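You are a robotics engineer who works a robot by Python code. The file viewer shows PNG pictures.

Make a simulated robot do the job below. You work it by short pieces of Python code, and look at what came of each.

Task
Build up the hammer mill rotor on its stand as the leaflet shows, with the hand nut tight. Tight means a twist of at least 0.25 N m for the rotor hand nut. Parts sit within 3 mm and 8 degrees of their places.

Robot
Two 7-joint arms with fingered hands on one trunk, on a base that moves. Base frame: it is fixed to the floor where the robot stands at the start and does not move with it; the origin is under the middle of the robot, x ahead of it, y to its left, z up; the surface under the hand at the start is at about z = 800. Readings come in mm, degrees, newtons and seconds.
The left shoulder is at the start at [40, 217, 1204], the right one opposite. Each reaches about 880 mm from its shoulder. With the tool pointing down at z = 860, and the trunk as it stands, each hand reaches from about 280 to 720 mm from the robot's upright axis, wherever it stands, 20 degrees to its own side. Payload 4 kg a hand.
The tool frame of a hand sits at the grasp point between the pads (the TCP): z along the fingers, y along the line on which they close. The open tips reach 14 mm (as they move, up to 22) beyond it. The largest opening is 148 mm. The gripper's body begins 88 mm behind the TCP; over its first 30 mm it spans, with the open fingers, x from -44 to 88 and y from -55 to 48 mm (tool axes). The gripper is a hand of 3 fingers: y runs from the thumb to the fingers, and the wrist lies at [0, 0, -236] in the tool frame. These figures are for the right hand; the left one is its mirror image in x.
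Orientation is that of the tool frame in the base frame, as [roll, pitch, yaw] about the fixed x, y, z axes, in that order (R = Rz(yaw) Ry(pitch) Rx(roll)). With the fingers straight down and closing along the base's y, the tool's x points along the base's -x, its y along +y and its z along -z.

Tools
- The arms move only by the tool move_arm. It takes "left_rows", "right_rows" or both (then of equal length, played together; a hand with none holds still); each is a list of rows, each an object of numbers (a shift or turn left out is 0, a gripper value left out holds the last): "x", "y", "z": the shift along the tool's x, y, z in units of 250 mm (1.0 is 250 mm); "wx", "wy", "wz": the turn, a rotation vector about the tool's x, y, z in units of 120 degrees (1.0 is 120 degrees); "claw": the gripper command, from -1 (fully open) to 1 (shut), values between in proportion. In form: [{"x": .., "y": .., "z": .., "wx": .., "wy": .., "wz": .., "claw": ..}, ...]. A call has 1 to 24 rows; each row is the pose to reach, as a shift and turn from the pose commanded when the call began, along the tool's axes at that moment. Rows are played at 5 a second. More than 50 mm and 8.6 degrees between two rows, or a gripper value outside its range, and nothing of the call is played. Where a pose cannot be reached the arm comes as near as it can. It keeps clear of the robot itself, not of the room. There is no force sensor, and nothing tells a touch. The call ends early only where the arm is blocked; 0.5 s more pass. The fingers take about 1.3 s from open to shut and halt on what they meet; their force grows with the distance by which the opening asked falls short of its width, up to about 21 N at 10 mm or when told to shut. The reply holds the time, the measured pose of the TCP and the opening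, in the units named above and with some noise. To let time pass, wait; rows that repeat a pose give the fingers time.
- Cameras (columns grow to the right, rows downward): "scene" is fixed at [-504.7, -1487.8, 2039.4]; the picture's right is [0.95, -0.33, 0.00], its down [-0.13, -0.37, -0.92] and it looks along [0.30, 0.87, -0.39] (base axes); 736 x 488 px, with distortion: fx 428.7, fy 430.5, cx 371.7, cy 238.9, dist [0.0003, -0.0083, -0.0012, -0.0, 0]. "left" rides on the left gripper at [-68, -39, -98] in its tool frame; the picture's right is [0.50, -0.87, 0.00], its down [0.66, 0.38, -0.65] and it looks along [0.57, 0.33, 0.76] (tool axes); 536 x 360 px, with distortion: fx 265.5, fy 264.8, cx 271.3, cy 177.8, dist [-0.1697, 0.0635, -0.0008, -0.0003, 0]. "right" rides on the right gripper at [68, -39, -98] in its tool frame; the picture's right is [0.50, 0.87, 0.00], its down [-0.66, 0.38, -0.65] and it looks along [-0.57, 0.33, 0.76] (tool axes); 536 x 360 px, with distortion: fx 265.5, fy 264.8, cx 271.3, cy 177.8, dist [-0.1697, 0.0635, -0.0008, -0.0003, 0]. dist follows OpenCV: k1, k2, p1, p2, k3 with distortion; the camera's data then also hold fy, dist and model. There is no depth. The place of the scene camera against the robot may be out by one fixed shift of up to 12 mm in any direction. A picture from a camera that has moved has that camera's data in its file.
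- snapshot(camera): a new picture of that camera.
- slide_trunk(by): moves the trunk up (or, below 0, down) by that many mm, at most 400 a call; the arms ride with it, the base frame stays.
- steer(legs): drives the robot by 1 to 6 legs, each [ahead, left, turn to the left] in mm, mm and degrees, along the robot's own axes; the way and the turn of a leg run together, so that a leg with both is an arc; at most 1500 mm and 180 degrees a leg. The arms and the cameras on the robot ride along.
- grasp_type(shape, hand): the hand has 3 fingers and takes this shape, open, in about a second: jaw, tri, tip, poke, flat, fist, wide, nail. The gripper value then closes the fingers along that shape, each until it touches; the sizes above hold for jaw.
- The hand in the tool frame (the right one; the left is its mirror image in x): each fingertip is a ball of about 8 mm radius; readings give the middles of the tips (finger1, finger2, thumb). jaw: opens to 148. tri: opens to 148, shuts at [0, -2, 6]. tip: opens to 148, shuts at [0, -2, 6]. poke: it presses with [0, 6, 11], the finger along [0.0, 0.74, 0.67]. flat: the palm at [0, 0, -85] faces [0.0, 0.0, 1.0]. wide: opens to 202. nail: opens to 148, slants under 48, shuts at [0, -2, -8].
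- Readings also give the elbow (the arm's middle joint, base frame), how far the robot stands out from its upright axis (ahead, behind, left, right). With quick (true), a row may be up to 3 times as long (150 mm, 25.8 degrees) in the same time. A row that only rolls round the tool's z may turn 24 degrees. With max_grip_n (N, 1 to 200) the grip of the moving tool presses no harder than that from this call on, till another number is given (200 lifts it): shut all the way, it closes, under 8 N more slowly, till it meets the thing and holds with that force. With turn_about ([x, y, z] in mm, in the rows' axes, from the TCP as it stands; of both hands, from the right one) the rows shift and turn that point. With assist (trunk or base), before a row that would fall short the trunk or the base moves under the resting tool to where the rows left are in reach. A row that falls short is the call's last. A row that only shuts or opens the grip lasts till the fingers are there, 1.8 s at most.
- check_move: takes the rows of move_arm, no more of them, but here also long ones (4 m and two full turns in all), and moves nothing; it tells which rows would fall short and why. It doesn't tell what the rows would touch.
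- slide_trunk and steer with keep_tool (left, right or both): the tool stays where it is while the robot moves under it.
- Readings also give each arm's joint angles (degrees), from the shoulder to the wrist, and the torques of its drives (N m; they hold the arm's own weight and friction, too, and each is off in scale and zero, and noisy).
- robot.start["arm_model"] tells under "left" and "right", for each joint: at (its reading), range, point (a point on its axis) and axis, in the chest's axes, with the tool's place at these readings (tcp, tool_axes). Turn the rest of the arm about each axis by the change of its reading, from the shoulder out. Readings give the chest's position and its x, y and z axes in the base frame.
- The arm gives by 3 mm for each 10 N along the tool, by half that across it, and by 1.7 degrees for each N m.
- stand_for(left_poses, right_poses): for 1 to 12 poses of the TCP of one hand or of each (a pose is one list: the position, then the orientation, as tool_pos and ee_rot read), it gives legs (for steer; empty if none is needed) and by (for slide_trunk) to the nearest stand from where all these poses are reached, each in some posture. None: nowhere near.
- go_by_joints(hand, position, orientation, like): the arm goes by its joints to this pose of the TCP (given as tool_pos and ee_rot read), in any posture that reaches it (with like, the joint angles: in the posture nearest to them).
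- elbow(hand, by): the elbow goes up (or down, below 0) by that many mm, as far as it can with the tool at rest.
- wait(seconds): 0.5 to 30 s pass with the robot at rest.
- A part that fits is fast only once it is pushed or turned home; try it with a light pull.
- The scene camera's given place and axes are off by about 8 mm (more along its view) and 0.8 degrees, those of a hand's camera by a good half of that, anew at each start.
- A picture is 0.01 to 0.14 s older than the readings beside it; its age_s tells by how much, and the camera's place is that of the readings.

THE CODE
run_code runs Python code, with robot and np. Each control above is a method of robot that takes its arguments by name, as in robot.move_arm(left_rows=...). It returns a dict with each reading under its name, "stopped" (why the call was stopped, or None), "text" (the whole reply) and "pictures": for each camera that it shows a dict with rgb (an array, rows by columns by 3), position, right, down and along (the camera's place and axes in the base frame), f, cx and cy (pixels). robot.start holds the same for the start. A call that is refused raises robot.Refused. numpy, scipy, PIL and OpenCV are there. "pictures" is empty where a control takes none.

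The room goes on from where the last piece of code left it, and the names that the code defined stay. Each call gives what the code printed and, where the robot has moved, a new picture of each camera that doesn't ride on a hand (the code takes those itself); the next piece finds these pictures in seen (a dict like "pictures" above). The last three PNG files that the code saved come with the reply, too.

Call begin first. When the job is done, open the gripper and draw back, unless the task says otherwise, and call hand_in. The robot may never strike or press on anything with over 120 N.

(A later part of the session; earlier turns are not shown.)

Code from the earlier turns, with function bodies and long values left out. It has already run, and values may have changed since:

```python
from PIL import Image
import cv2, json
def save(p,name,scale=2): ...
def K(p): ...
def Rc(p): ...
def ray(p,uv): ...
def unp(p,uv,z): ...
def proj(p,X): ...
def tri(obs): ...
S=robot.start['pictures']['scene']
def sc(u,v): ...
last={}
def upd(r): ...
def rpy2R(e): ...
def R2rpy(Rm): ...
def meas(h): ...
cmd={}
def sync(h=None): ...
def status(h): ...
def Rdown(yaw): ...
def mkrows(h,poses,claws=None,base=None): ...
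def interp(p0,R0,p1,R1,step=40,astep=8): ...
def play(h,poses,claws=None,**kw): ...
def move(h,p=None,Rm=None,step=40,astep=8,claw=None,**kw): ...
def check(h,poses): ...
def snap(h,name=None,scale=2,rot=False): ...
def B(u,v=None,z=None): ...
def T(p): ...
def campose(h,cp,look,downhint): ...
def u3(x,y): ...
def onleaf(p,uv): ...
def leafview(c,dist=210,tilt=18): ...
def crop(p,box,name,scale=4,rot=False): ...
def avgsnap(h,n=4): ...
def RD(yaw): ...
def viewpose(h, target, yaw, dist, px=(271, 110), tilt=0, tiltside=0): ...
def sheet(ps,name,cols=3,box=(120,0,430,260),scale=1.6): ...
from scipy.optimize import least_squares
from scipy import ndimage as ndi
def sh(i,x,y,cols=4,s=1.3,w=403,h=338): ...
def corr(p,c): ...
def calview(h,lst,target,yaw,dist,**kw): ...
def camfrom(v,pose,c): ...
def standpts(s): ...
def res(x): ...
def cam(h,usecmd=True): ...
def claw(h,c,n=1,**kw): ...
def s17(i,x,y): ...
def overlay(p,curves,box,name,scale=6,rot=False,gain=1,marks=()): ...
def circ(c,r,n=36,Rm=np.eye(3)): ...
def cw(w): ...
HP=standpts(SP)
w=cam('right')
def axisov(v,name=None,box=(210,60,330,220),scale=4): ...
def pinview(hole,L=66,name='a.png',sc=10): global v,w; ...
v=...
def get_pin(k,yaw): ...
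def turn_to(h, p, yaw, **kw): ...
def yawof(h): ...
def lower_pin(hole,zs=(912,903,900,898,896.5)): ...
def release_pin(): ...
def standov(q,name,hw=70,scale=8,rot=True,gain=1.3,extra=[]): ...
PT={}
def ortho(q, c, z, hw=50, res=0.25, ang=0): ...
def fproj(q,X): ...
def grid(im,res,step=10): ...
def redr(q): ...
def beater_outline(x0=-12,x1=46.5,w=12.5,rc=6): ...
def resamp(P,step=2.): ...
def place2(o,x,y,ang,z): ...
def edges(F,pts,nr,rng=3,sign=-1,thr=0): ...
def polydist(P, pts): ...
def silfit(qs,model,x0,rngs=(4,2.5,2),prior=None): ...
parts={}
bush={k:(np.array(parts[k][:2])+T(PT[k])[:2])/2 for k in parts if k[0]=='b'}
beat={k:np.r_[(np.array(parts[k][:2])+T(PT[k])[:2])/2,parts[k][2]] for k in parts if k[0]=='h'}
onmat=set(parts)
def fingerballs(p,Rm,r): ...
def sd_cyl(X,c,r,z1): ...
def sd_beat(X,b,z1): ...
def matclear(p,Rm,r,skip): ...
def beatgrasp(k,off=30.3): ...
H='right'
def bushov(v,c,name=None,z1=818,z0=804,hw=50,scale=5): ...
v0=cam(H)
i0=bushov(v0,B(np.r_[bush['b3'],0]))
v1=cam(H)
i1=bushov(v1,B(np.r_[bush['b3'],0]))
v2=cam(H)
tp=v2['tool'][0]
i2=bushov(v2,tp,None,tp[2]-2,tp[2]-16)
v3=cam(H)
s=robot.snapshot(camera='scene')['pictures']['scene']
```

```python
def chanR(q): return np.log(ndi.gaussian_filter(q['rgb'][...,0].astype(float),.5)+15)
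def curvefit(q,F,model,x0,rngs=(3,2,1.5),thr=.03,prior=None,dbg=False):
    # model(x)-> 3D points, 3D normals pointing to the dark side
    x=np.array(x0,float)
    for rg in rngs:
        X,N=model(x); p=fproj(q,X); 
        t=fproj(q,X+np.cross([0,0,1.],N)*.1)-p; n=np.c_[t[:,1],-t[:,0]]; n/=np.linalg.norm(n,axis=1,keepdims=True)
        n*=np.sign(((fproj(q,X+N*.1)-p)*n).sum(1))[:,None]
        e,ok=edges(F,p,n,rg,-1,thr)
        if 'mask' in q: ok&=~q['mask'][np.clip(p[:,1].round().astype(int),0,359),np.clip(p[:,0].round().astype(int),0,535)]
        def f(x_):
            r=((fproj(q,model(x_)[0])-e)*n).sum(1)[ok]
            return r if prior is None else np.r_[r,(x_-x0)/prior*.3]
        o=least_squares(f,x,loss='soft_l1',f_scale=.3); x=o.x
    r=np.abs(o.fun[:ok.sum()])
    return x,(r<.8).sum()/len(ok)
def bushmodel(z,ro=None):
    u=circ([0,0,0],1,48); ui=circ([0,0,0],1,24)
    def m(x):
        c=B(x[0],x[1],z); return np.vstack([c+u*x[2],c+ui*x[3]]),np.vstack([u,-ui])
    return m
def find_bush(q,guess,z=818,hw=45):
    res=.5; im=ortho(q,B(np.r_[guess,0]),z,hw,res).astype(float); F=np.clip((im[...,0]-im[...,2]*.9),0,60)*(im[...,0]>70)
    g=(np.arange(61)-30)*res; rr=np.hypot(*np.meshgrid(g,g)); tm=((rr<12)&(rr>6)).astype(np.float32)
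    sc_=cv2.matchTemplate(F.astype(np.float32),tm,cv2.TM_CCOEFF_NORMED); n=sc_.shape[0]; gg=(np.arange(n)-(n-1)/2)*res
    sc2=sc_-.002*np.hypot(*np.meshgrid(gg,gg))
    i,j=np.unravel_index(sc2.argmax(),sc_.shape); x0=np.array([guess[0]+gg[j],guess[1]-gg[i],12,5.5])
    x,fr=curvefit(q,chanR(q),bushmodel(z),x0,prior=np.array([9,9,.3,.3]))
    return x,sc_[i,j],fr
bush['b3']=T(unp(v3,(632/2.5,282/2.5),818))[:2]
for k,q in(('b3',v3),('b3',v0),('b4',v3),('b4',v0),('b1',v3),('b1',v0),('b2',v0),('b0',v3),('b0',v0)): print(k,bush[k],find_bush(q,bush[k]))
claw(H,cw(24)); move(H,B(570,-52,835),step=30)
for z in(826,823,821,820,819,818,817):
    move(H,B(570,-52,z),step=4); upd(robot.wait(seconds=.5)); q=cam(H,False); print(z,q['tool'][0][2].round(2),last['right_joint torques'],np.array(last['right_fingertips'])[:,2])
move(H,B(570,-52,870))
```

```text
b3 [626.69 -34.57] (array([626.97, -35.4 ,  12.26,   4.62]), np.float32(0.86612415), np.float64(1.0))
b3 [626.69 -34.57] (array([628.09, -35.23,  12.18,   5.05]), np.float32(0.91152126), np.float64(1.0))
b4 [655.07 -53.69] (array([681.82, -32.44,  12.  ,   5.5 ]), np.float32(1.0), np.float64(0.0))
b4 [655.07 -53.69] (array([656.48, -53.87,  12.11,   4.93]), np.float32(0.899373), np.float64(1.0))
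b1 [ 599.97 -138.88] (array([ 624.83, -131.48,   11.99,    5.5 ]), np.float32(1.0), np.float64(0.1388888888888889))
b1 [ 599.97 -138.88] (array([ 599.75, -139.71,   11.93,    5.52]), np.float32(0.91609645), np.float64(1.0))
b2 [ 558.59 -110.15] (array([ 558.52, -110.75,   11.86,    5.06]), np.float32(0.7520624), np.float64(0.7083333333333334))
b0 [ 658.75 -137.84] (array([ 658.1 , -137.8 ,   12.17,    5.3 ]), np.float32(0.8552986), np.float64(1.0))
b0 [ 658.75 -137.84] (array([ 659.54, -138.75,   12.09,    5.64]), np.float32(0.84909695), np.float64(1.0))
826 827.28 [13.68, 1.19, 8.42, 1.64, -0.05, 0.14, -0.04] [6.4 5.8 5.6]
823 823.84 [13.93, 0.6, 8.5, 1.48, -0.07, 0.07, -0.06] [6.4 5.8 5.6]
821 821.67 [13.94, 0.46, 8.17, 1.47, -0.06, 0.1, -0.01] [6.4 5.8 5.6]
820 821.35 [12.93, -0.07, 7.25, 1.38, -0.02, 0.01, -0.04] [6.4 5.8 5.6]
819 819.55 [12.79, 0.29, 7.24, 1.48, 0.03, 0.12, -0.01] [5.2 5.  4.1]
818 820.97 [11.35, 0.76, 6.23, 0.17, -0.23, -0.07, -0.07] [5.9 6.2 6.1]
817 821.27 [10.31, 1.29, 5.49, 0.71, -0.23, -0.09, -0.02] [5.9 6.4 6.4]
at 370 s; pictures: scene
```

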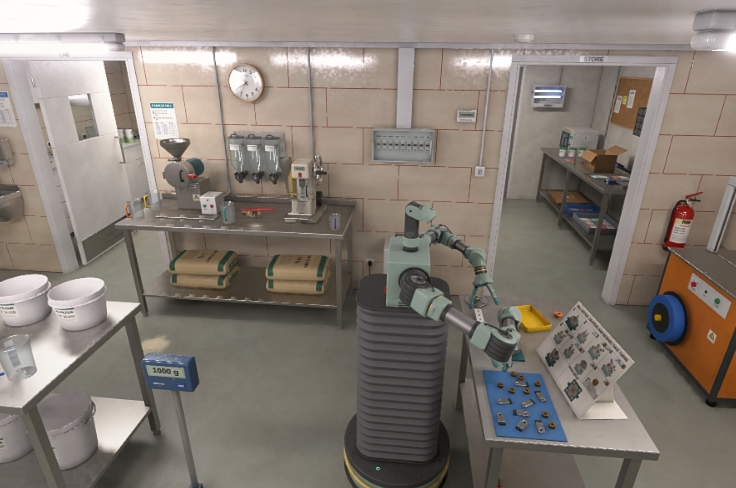

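```python
rng_=np.random.default_rng(0)
def find_bush(q,guess,z=818,hw=45):
    res=.5; im=ortho(q,B(np.r_[guess,0]),z,hw,res).astype(float); F=np.clip((im[...,0]-im[...,2]*.9),0,60)*(im[...,0]>70); F+=rng_.normal(0,3,F.shape)
    g=(np.arange(61)-30)*res; rr=np.hypot(*np.meshgrid(g,g)); tm=((rr<12)&(rr>6)).astype(np.float32)
    sc_=cv2.matchTemplate(F.astype(np.float32),tm,cv2.TM_CCOEFF_NORMED); n=sc_.shape[0]; gg=(np.arange(n)-(n-1)/2)*res
    sc2=sc_-.003*np.hypot(*np.meshgrid(gg,gg))
    i,j=np.unravel_index(sc2.argmax(),sc_.shape); x0=np.array([guess[0]+gg[j],guess[1]-gg[i],12,5.2])
    x,fr=curvefit(q,chanR(q),bushmodel(z),x0,prior=np.array([9,9,.3,.3]))
    return x,float(sc_[i,j]),float(fr)
def settle(): upd(robot.wait(seconds=.5))
def pick_bush(k,yaw,force=10):
    turn_to(H,B(np.r_[bush[k],max(880,cmd[H][0][2])]),yaw,claw=cw(34))
    move(H,B(np.r_[bush[k],843]),step=25); settle()
    q=cam(H); x,s_,fr=find_bush(q,bush[k]); print('seen',k,x,round(s_,2),round(fr,2),'moved',x[:2]-bush[k])
    if s_<.6 or fr<.6 or np.linalg.norm(x[:2]-bush[k])>4:
        save(q,'a.png',2); print('NOT WHERE EXPECTED'); return False
    bush[k]=x[:2]; err=T(q['tool'][0])-T(cmd[H][0])
    move(H,B(np.r_[x[:2]-err[:2]*.7,821.3]),step=8); settle()
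    q1=cam(H); x1,s_,fr=find_bush(q1,bush[k],hw=25); d=x1[:2]-T(q1['tool'][0])[:2]; print('at depth',d,round(fr,2),q1['tool'][0][2].round(1))
    if s_<.5 or np.linalg.norm(d)>4: save(q1,'a.png',2); print('NOT CENTRED'); return False
    claw(H,cw(27)); claw(H,1,max_grip_n=force); settle()
    move(H,cmd[H][0]+[0,0,24],step=8); settle(); print('open',last['right_opening'],last['right_fingertips'])
    global qh
    qh=cam(H); tp=qh['tool'][0]
    Image.fromarray(np.hstack([bushov(q1,B(np.r_[x1[:2],0])),bushov(qh,tp,None,tp[2]-3.3,tp[2]-17.3)])).save('a.png')
    if last['right_opening']<17: print('EMPTY'); return False
    onmat.discard(k); return True
pick_bush('b2',0)
```

```text
seen b2 [ 560.19 -110.51   12.22    5.25] 0.91 1.0 moved [ 1.6  -0.37]
at depth [-1.02  1.38] 1.0 821.3
open 26.5 [[13.6, 8.2, 3.8], [-13.7, 7.8, 4.5], [-0.3, -18.2, 5.0]]
at 378 s; pictures: scene, a.png
```

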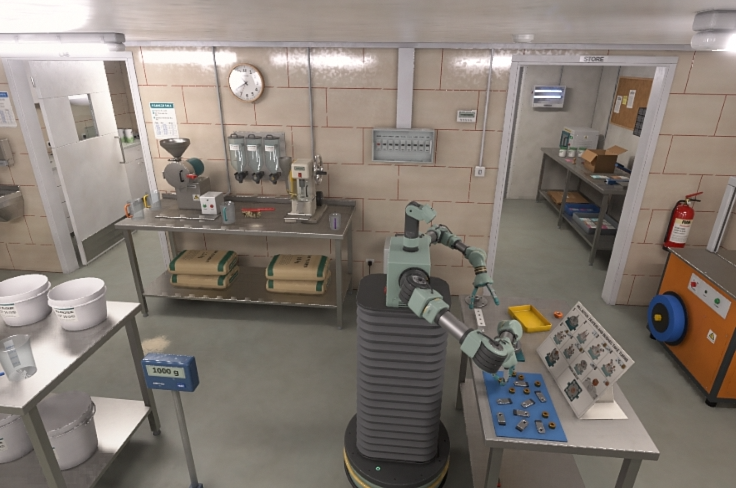

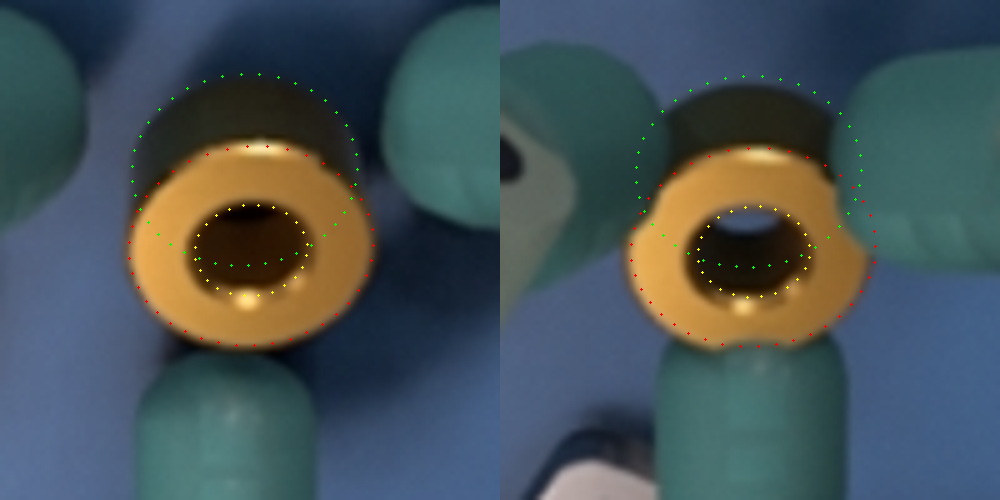

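```python
PZ=907.
def inhand_bush(q,dz=3.3):
    tp,Rt=q['tool']; x,s_,fr=find_bush(q,T(tp)[:2],tp[2]-dz,hw=22); c=B(x[0],x[1],tp[2]-dz)
    return Rt.T@(c-tp),s_,fr
def pincurves(k): 
    return np.vstack([circ(np.r_[HP[k][:2],PZ],3,14),circ(np.r_[HP[k][:2],PZ-4],5,20),circ(HP[k],6.2,24)])
def twoview(k,partcurves,name='a.png',hw=60,zc=None):
    global v,w
    v=cam(H); w=cam('left'); ims=[]; cs=[pincurves(k)]+partcurves(v)
    for q,rot,hh in((v,False,hw),(w,True,40)):
        c=np.round(proj(q,np.r_[HP[k][:2],zc or PZ-5])).astype(int); box=(c[0]-hh,c[1]-hh,c[0]+hh,c[1]+hh)
        ims.append(overlay(q,cs,box,None,600/(2*hh),rot,gain=1.25))
    im=np.hstack(ims)
    if name: Image.fromarray(im).save(name)
    return im
def bushcurves(v):
    tp,Rt=v['tool']; c=tp+Rt@ih
    return [np.vstack([circ(c,12,30),circ(c-[0,0,13.5],12,30),circ(c,5.5,16)])]
def hover(k,yaw,zh=930):
    move(H,np.r_[cmd[H][0][:2],975],step=35)
    tgt=HP[k][:2]-(RD(yaw)@ih)[:2]
    turn_to(H,np.r_[tgt,975],yaw,step=35); move(H,np.r_[tgt,zh],step=15); settle()
    align(k)
def align(k):
    for it in range(3):
        q=cam(H,False); tp,Rt=q['tool']; e=HP[k][:2]-(tp+Rt@ih)[:2]; print('align',T(np.r_[e,0])[:2])
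        if np.linalg.norm(e)<.8: break
        move(H,cmd[H][0]+np.r_[e*.6,0]); settle()
ih,s_,fr=inhand_bush(qh); print(ih,s_,fr)
hover('FR',75); print(inhand_bush(cam(H))); twoview('FR',bushcurves); status(H)
```

```text
[-0.36 -0.42  3.3 ] 0.8767973184585571 0.8888888888888888
align [ 0.53 -1.88]
align [-0.79 -0.44]
align [-0.79 -0.45]
(array([-0.81, -3.55,  3.3 ]), 0.13957351446151733, 0.375)
right pos [ 587.6 -150.3  930.3] rot [ 180.    -0.1 -129.4] open 25.5 stopped None t 387.0 q [  87.5   13.8  -98.2   99.  -124.    98.1   70.6]
at 387 s; pictures: scene, a.png
```

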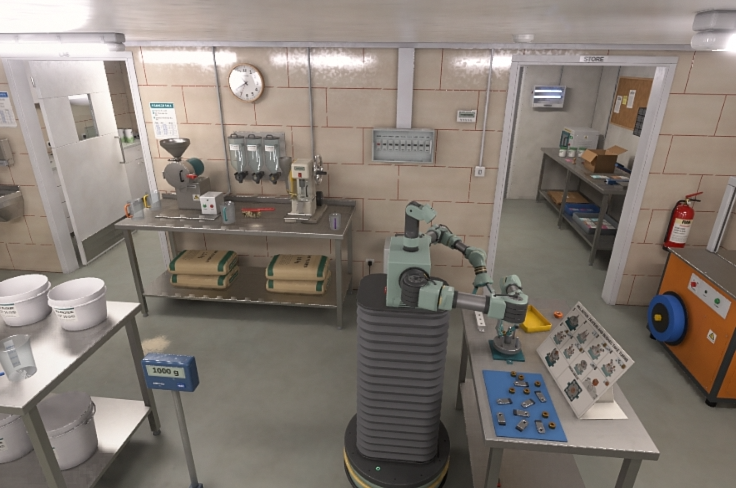

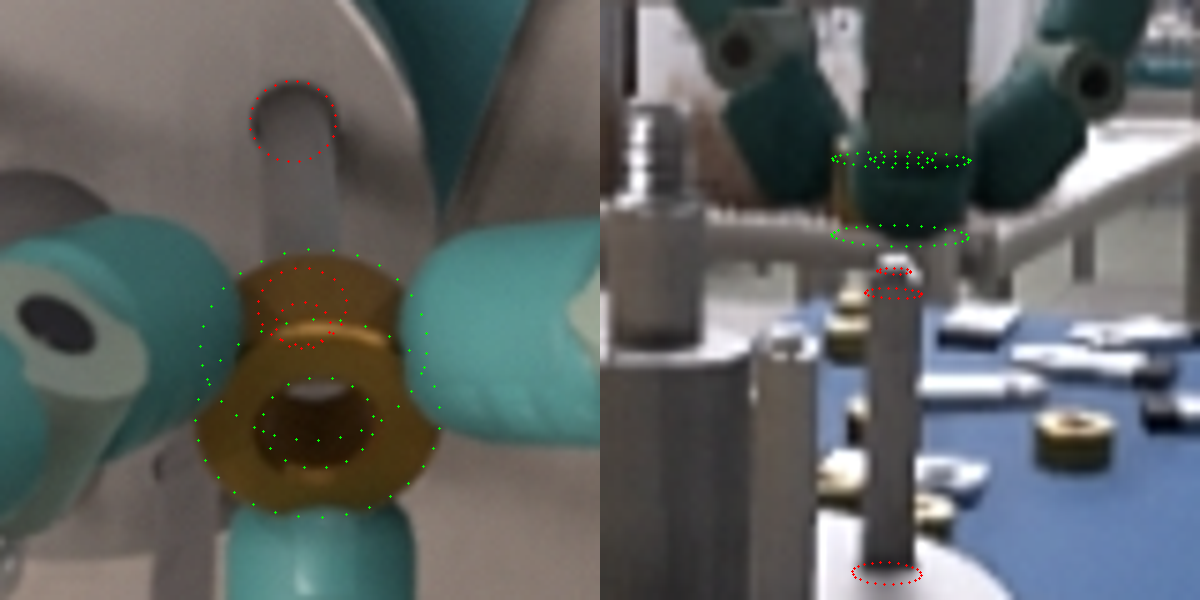

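```python
def descend(zs,h='right',thr=1.4,step=4):
    t0=None
    for z in zs:
        ok=move(h,np.r_[cmd[h][0][:2],z],step=step); settle(); q=cam(h,False); tq=np.array(last[h+'_joint torques']); m=tq[0]+tq[2]
        lag=q['tool'][0][2]-z
        if t0 is None: t0=m
        print('  z %.1f lag %.1f dtq %.2f'%(z,lag,m-t0))
        if not ok or (m-t0<-thr and lag>.5) or lag>3: return z
        t0=.5*t0+.5*m if m-t0>-.6 else t0
    return None
move(H,cmd[H][0]+B(1,.3,0))
print(descend([927,921,917,910])); twoview('FR',bushcurves);
```

```text
z 927.0 lag -0.2 dtq 0.00
  z 921.0 lag 0.6 dtq -0.08
  z 917.0 lag -0.2 dtq -0.01
  z 910.0 lag 0.9 dtq -0.11
None
at 393 s; pictures: scene, a.png
```

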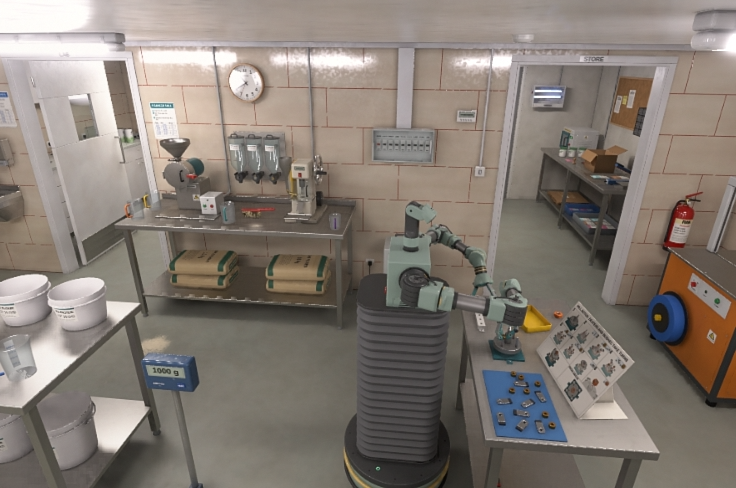

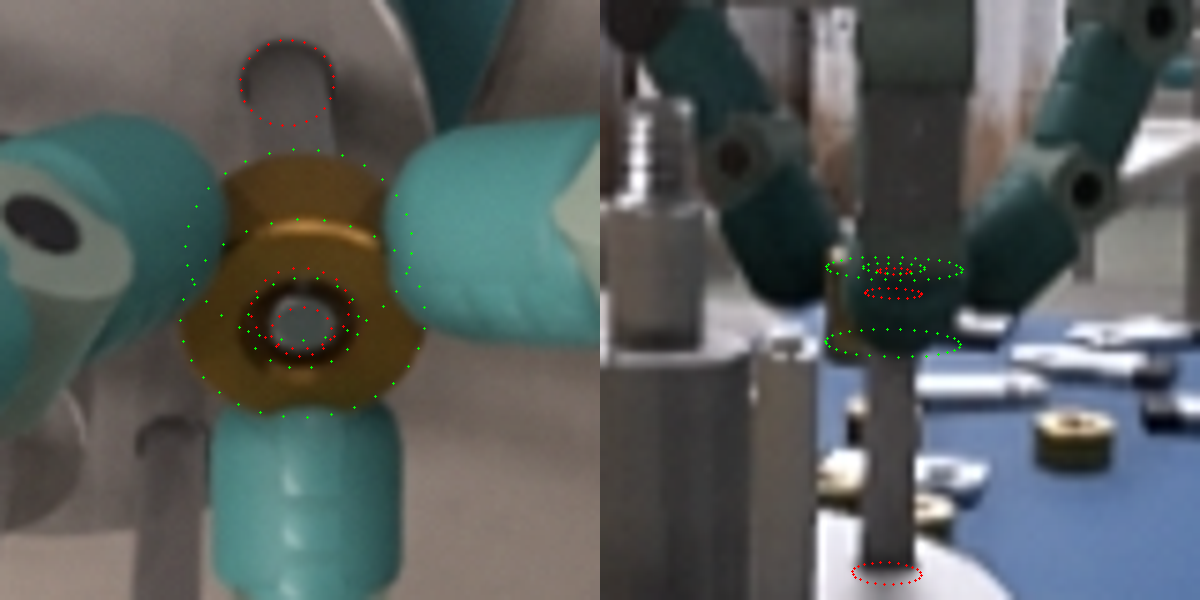

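```python
z=descend([895,882,872,870,868.5,867,866],step=6); print(z)
i1=twoview('FR',bushcurves,None,zc=865)
if z is not None and z>871: print('early contact')
else:
    move(H,cmd[H][0]+[0,0,1]); claw(H,cw(26)); claw(H,cw(31)); move(H,np.r_[cmd[H][0][:2],930],step=12); move(H,np.r_[cmd[H][0][:2],975]); settle()
    W=cam('left'); i2=standov(W,None,scale=6.594)[:, :1200]
    Image.fromarray(np.vstack([i1,i2])).save('a.png')
```

```text
z 895.0 lag 1.5 dtq 0.00
  z 882.0 lag 0.8 dtq -0.52
  z 872.0 lag 1.6 dtq -1.01
  z 870.0 lag 1.0 dtq -1.06
  z 868.5 lag 0.8 dtq -0.50
  z 867.0 lag 1.1 dtq -0.54
  z 866.0 lag 1.5 dtq -1.57
866
at 407 s; pictures: scene, a.png
```

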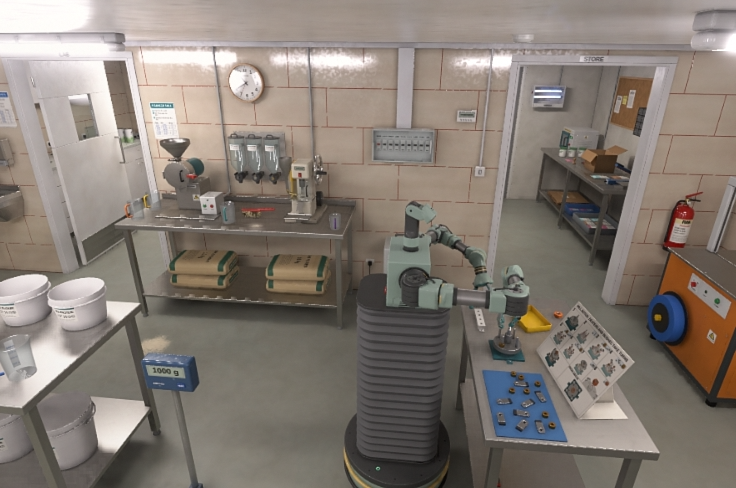

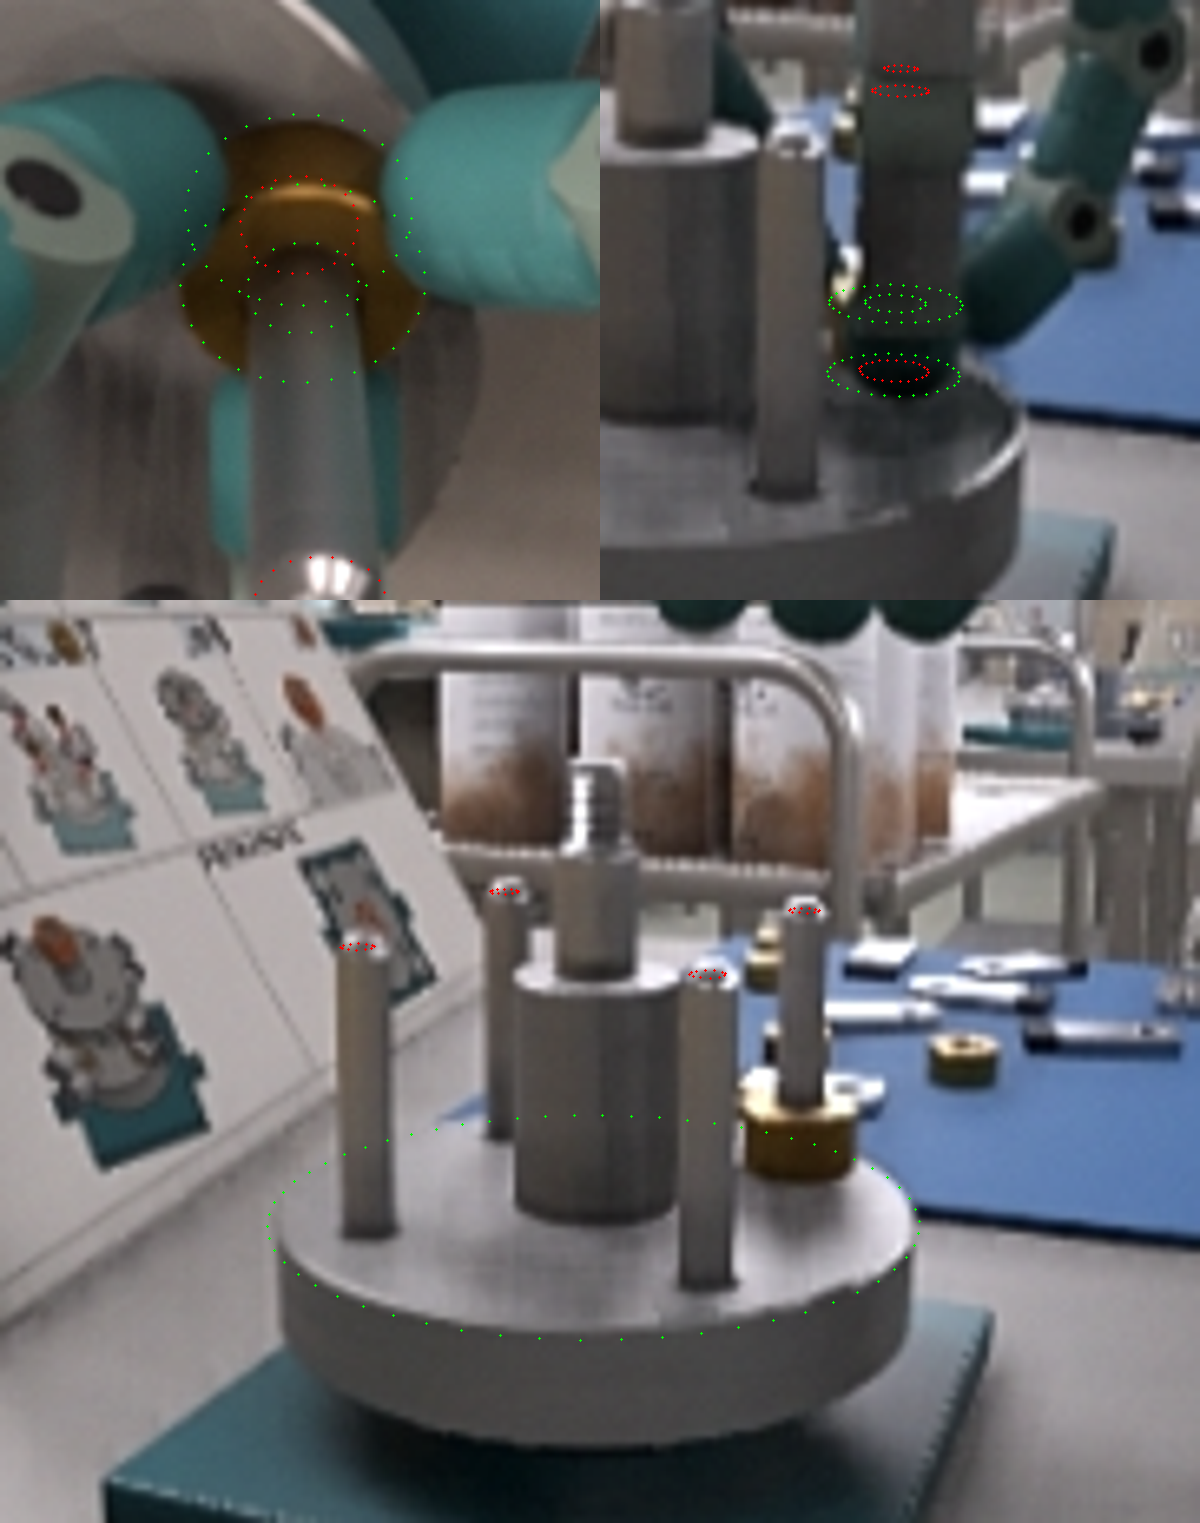

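```python
obsL=campose('left',B(505,490,975),B(631,140,915),[0,0,1]); move('left',*obsL); status('left')
bush['b3']=np.array([627.5,-35.3]); bush['b4']=np.array([656,-53.8])
def beatgrasp(k,off=30.3):
    b=beat[k]; d=np.array([np.cos(np.radians(b[2])),np.sin(np.radians(b[2]))]); y=(b[2]-30+60)%360-60
    return B(np.r_[b[:2]+d*off,820.5]),y
def pairclear(k,y):
    p,Rm,r=(B(np.r_[bush[k],821.3]),RD(y),25) if k[0]=='b' else (beatgrasp(k)[0],RD(beatgrasp(k)[1]),28)
    X=T(fingerballs(p,Rm,r))
    return {j:(sd_cyl(X,bush[j],12,818) if j[0]=='b' else sd_beat(X,beat[j],814)).min()-10 for j in onmat if j!=k}
def plan(need):
    tab={k:{y:pairclear(k,y) for y in (range(0,120,10) if k[0]=='b' else [0])} for k in onmat}
    def best(k,rem): return max((min([c for j,c in d.items() if j in rem]+[30]),y) for y,d in tab[k].items())
    import functools
    @functools.lru_cache(None)
    def go(rem,i):
        if not rem: return (30,0,())
        # parts left in this layer
        done=16-len(rem); L=done//4+1; nb=sum(j[0]=='b' for j in rem); nh=len(rem)-nb; out=(-99,0,())
        for k in rem:
            if (k[0]=='b' and nb<=8-2*L) or (k[0]=='h' and nh<=8-2*L): continue
            c,y=best(k,rem)
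            if c<3: continue
            m,s,seq=go(rem-{k},i+1); cand=(min(min(c,12),m),s+min(c,15),((k,y,round(c)),)+seq)
            if cand[:2]>out[:2]: out=cand
        return out
    return go(frozenset(onmat),0)
print(plan(0))
```

```text
left pos [652.8 114.6 947.6] rot [156.9 -33.7 -57.5] open 146.9 stopped None t 408.9 q [ 61.   78.9 -76.9 120.5 -91.7  53.3  65.7]
(-99, np.float64(155.71001341435817), (('h7', 0, 18), ('h1', 0, 6), ('b7', 100, 5), ('b5', 90, 17), ('b3', 110, 4), ('h6', 0, 12), ('h2', 0, 16), ('b0', 0, 9), ('h3', 0, 18), ('b1', 90, 24), ('h4', 0, 29), ('b6', 20, 22), ('h5', 0, 30)))
at 409 s; pictures: scene
```

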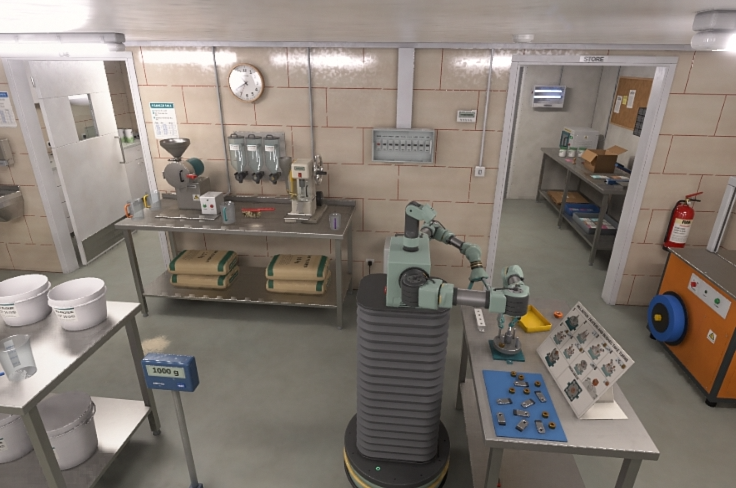

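```python
def bestyaw(k,near,lo=-20,hi=230):
    ys=np.arange(lo,hi+1,5); c=np.array([min(matclear(B(np.r_[bush[k],821.3]),RD(y),25,k),14) for y in ys])
    i=np.argmax(c-np.abs(ys-near)*.01); print(k,'yaw',ys[i],'clear',c[i].round(1)); return float(ys[i])
def align(k):
    q=cam(H); tp,Rt=q['tool']; e=HP[k][:2]-(tp+Rt@ih)[:2]; print('align',T(np.r_[e,0])[:2])
    if np.linalg.norm(e)>1.0: move(H,cmd[H][0]+np.r_[e*.8,0]); settle()
stack={'FR':851.+13.5,'BL':851.,'FL':851.,'BR':851.}
BYAW={'FR':75,'BL':135,'FL':225,'BR':45}
def thread_and_seat(k,curves,seat_tcp):
    z=descend([927,921,917,912])
    i0=twoview(k,curves,None)
    if z is not None:
        print('CONTACT AT PIN TOP'); move(H,np.r_[cmd[H][0][:2],931]); Image.fromarray(i0).save('a.png'); return None
    zs=[z for z in np.arange(902,seat_tcp+4,-10)]+[seat_tcp+3,seat_tcp+1,seat_tcp-.5,seat_tcp-2]
    z=descend(zs,step=6,thr=1.6)
    if z is not None and z>seat_tcp+3.5:
        print('EARLY CONTACT'); move(H,cmd[H][0]+[0,0,1.5]); Image.fromarray(np.vstack([i0,twoview(k,curves,None,zc=z)])).save('a.png'); return None
    return i0
def do_bush(b,k):
    global ih
    if not pick_bush(b,bestyaw(b,BYAW[k])): return
    ih,s_,fr=inhand_bush(qh); print('in hand',ih,round(s_,2),round(fr,2))
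    if s_<.6 or np.linalg.norm(ih[:2])>3: print('ODD GRIP'); return
    hover(k,BYAW[k])
    i0=thread_and_seat(k,bushcurves,stack[k]+16)
    if i0 is None: return
    move(H,cmd[H][0]+[0,0,1]); claw(H,cw(26)); claw(H,cw(31)); move(H,np.r_[cmd[H][0][:2],930],step=12); move(H,np.r_[cmd[H][0][:2],975]); settle()
    stack[k]+=13.5
    W=cam('left'); i2=standov(W,None,hw=46,scale=10.2)[:, :1200]
    Image.fromarray(np.vstack([i0,i2[100:800]])).save('a.png'); return True
do_bush('b1','BL')
```

```text
b1 yaw 120 clear 10.0
seen b1 [ 599.06 -138.5    12.39    5.08] 0.92 1.0 moved [-0.92  0.37]
at depth [1.59 0.09] 1.0 821.7
open 20.6 [[16.1, 7.7, 4.7], [-15.2, 9.0, 4.1], [0.5, -15.9, 6.1]]
in hand [0.62 1.6  3.3 ] 0.84 0.85
align [-0.65  0.69]
  z 927.0 lag 1.0 dtq 0.00
  z 921.0 lag -0.6 dtq -0.30
  z 917.0 lag -0.1 dtq -0.32
  z 912.0 lag 1.7 dtq 0.23
  z 902.0 lag 0.8 dtq 0.00
  z 892.0 lag 0.6 dtq 0.32
  z 882.0 lag 0.5 dtq -0.15
  z 872.0 lag -0.9 dtq 0.13
  z 870.0 lag 0.3 dtq -0.12
  z 868.0 lag 0.2 dtq -0.15
  z 866.5 lag 1.4 dtq -0.87
  z 865.0 lag 2.5 dtq -2.42
at 445 s; pictures: scene, a.png
```

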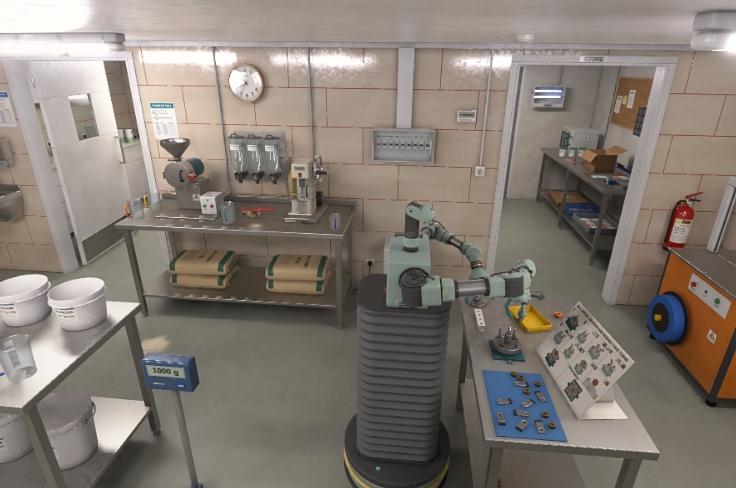

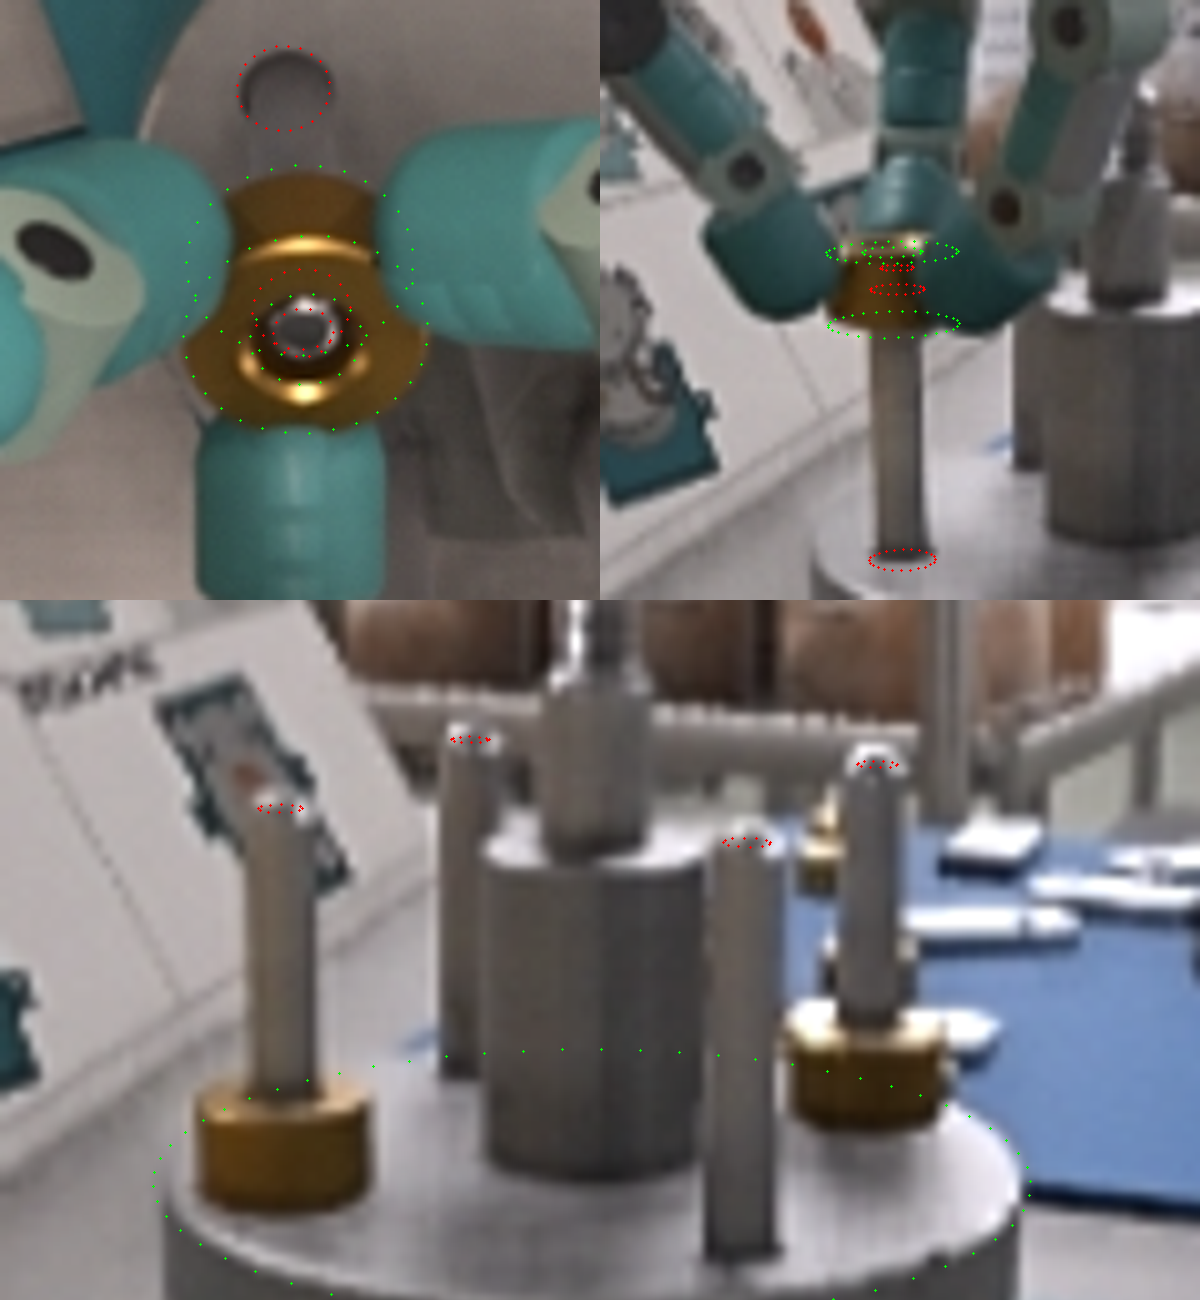

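```python
BG=dict(x0=-12.,xg=34.,w=12.3,rh=5.4,x1=46.)
def beatlocal(g):
    P_=[];N=[]
    for x in np.arange(-5,g['xg']-1,1.5): P_+=[(x,g['w']),(x,-g['w'])];N+=[(0,1),(0,-1)]
    for y in np.arange(-6,6.1,1.5): P_+=[(g['x0'],y)];N+=[(-1,0)]
    for y in np.arange(-10.5,10.6,1.5): P_+=[(g['xg'],y)];N+=[(1,0)]
    for a in np.radians(np.arange(0,360,15)): P_+=[(g['rh']*np.cos(a),g['rh']*np.sin(a))];N+=[(-np.cos(a),-np.sin(a))]
    return np.array(P_),np.array(N,float)
def beatmodel(z,free=False):
    def m(x):
        g=dict(BG)
        P_,N=beatlocal(g)
        if free:
            P_=P_.copy(); ns=len(P_)-24-15-9
            P_[:ns,1]*=x[3]/g['w']; P_[ns:ns+9,0]=x[4]; P_[ns+9:ns+24,0]=x[5]; P_[-24:]*=x[6]/g['rh']
        X=place2(P_,x[0],x[1],x[2],z); return X,place2(N,0,0,x[2],0)
    return m
def find_beater(q,guess,z=814,search=10,asearch=12,free=False):
    F=chanR(q); gy,gx=np.gradient(ndi.gaussian_filter(F,1.2)); best=(-9,None)
    P_,N=beatlocal(BG)
    gs=np.arange(-search,search+.1,1.); DX,DY=np.meshgrid(gs,gs); D=B(np.c_[DX.ravel(),DY.ravel(),0*DX.ravel()])
    for da in np.arange(-asearch,asearch+.1,2):
        X=place2(P_,guess[0],guess[1],guess[2]+da,z); Nn=place2(N,0,0,guess[2]+da,0)
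        n=fproj(q,X+Nn*.2)-fproj(q,X); n/=np.linalg.norm(n,axis=1,keepdims=True)
        p=fproj(q,X[None]+D[:,None]); c=[p[...,1],p[...,0]]
        g=-(ndi.map_coordinates(gx,c,order=1)*n[:,0]+ndi.map_coordinates(gy,c,order=1)*n[:,1])
        s=np.tanh(g/.05).mean(1); i=s.argmax()
        if s[i]>best[0]: best=(s[i],np.array([guess[0]+DX.ravel()[i],guess[1]+DY.ravel()[i],guess[2]+da]))
    x0=best[1] if not free else np.r_[best[1],BG['w'],BG['x0'],BG['xg'],BG['rh']]
    x,fr=curvefit(q,F,beatmodel(z,free),x0)
    return x,float(best[0]),float(fr)
def beatcurves_at(x,z):
    o_=beater_outline(BG['x0'],BG['x1'],BG['w']); pts,_=resamp(o_,2)
    return [np.vstack([place2(pts,*x[:3],z),circ(B(x[0],x[1],z),5.5,20)]),place2(pts,*x[:3],z-9.5)]
def beatov(q,x,z=814,hw=85,scale=3.5):
    c=np.round(proj(q,place2(np.array([[15.,0]]),*x[:3],z)[0])).astype(int)
    return overlay(q,beatcurves_at(x,z),(c[0]-hw,c[1]-hw,c[0]+hw,c[1]+hw),None,scale)
k='h3'; p,y=beatgrasp(k)
move(H,B(600,-20,975)); turn_to(H,np.r_[p[:2],930],y,claw=cw(40)); move(H,np.r_[p[:2],875],step=25); settle(); qa=cam(H)
move(H,np.r_[p[:2],843],step=25); settle(); q=cam(H); status(H)
for qq in(qa,q):
    for z in(813,814,815): print(z,find_beater(qq,beat[k],z,free=True))
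x,_,_=find_beater(q,beat[k]);xa,_,_=find_beater(qa,beat[k]); print(x,xa,beat[k])
Image.fromarray(np.hstack([beatov(qa,xa),beatov(q,x)])).save('a.png')
```

```text
right pos [ 437.8 -415.2  842.1] rot [-179.8   -0.1  137. ] open 41.0 stopped None t 454.9 q [  70.2   57.3  -91.5  110.  -134.    91.8  135.9]
813 (array([ 540.62, -203.84,   12.51,   12.14,  -12.1 ,   34.68,    5.07]), 0.9971808614109618, 1.0)
814 (array([ 540.35, -203.92,   12.51,   12.06,  -12.03,   34.47,    5.04]), 0.9972571763142665, 1.0)
815 (array([ 540.08, -204.  ,   12.52,   11.99,  -11.96,   34.26,    5.01]), 0.9975027160983096, 1.0)
813 (array([ 540.21, -203.09,   12.43,   12.12,  -12.2 ,   34.92,    5.04]), 0.9970466377321878, 1.0)
814 (array([ 539.88, -203.2 ,   12.43,   12.02,  -12.11,   34.65,    5.01]), 0.9983937311437886, 1.0)
815 (array([ 539.55, -203.32,   12.43,   11.93,  -12.01,   34.39,    4.97]), 0.9968970946525824, 1.0)
[ 540.11 -203.19   12.45] [ 540.59 -203.96   12.71] [ 540.7  -203.14   11.62]
at 455 s; pictures: scene, a.png
```

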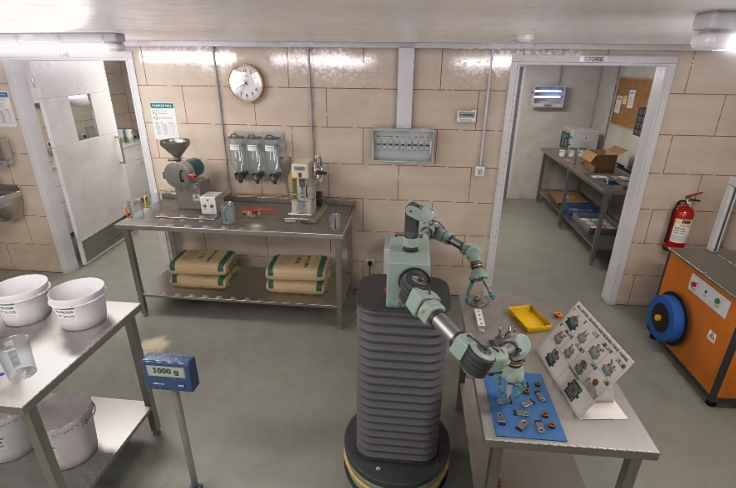

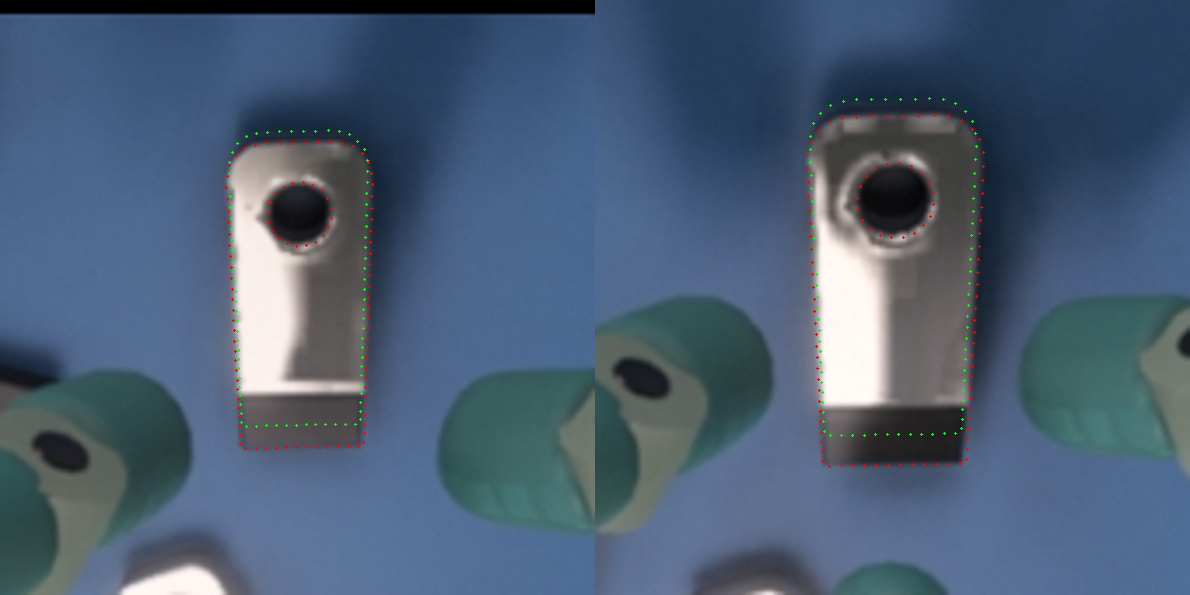

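```python
BG.update(w=12.05,xg=34.5,rh=5.05,x0=-12.05)
beat[k]=find_beater(q,beat[k])[0]; err=q['tool'][0]-cmd[H][0]
p,y=beatgrasp(k,31)
move(H,np.r_[p[:2]-err[:2]*.7,828],RD(y),step=8); move(H,np.r_[cmd[H][0][:2],820.3],step=4); settle()
q1=cam(H); x1,s_,fr=find_beater(q1,beat[k],search=4,asearch=4); print(x1,s_,fr,T(q1['tool'][0]),T(p))
claw(H,cw(33)); claw(H,1,max_grip_n=10); settle(); q2=cam(H); print(last['right_opening'],last['right_fingertips'],T(q2['tool'][0]))
x2,s_,fr=find_beater(q2,beat[k],search=4,asearch=4); print(x2,s_,fr)
move(H,cmd[H][0]+[0,0,16],step=4); settle(); qh=cam(H); print(last['right_opening'],last['right_fingertips'],T(qh['tool'][0]))
zh=qh['tool'][0][2]-(q2['tool'][0][2]-814)
x3,s_,fr=find_beater(qh,beat[k],zh,search=4,asearch=4); print(x3,s_,fr)
Image.fromarray(np.hstack([beatov(q1,x1,scale=3),beatov(q2,x2,scale=3),beatov(qh,x3,zh,scale=3)])).save('a.png')
```

```text
[ 540.01 -203.34   12.58] 0.9992897421086052 1.0 [ 570.14 -195.68  820.84] [ 570.17 -196.53  820.5 ]
28.0 [[15.4, 9.7, 3.3], [-15.4, 8.4, 3.7], [-0.5, -21.5, 4.6]] [ 570.01 -196.3   821.43]
[ 536.68 -204.2    11.69] 0.8710423454476962 0.89
0.0 [[7.3, 3.8, 7.5], [-7.3, 3.9, 7.3], [0.2, -7.8, 6.6]] [ 571.09 -195.92  836.02]
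[ 538.74 -203.96   14.64] 0.047288680891026995 0.26
at 461 s; pictures: scene, a.png
```

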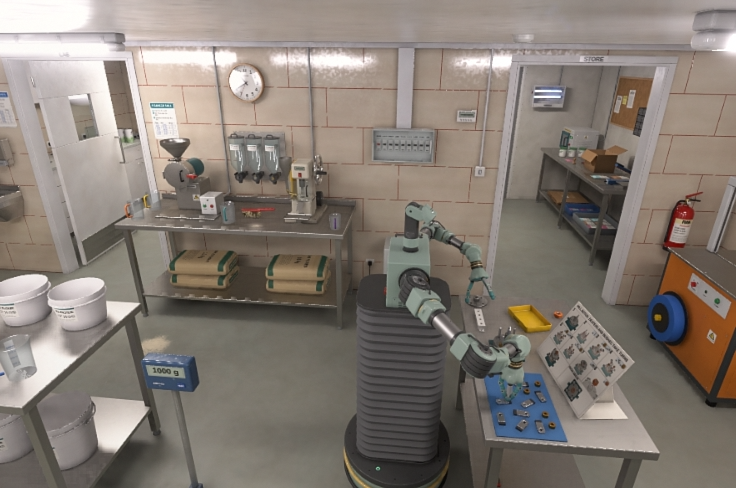

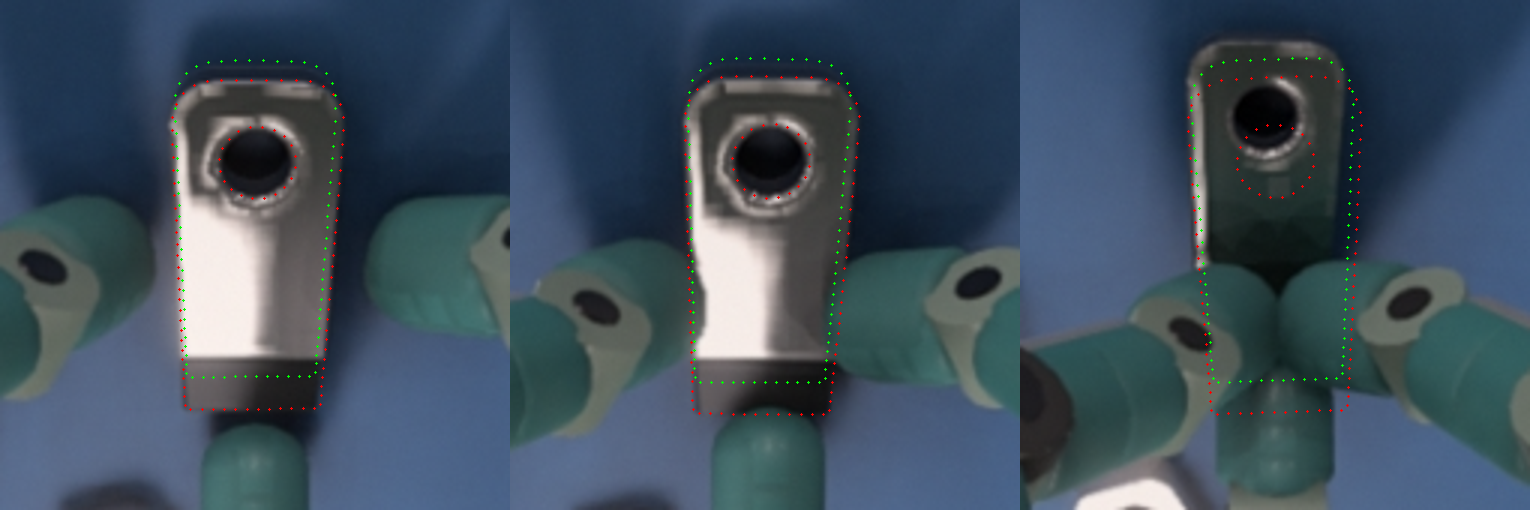

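```python
move(H,np.r_[cmd[H][0][:2],875]); upd(robot.grasp_type(shape='nail',hand=H)); claw(H,cw(40),2); settle()
q=cam(H); x,s_,fr=find_beater(q,beat[k]); print(x,s_,fr,last['right_fingertips']); beat[k]=x
p,y=beatgrasp(k,31); move(H,np.r_[p[:2],835],RD(y),step=15); settle()
q=cam(H); x,s_,fr=find_beater(q,beat[k]); print(x,s_,fr); beat[k]=x; err=q['tool'][0]-cmd[H][0]; p,y=beatgrasp(k,31)
move(H,np.r_[p[:2]-.7*err[:2],824],RD(y),step=8)
z=descend([820,816,813,811,809.5,808,806.5,805],thr=1.2); print(z)
q1=cam(H); x1,s_,fr=find_beater(q1,beat[k],search=4,asearch=4); print(x1,s_,fr,T(q1['tool'][0]),T(p))
w=cam('left')
overlay(q1,beatcurves_at(x1,814),(130,50,420,280),'a.png',4)
```

```text
[ 537.81 -204.6    11.87] 0.9962375427873178 1.0 [[24.1, 13.6, -8.8], [-24.2, 13.2, -8.9], [0.2, -27.9, -7.5]]
[ 536.91 -203.74   11.93] 0.9993654034532166 1.0
  z 820.0 lag 0.9 dtq 0.00
  z 816.0 lag 0.6 dtq -0.26
  z 813.0 lag 0.0 dtq -0.01
  z 811.0 lag 0.0 dtq -0.01
  z 809.5 lag -0.4 dtq -0.10
  z 808.0 lag 0.4 dtq -0.64
  z 806.5 lag -0.7 dtq -0.01
  z 805.0 lag 0.3 dtq -2.25
None
[ 536.72 -204.46   11.93] 0.998776022938691 1.0 [ 567.18 -197.61  805.21] [ 567.24 -197.34  820.5 ]
at 477 s; pictures: scene, a.png
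```

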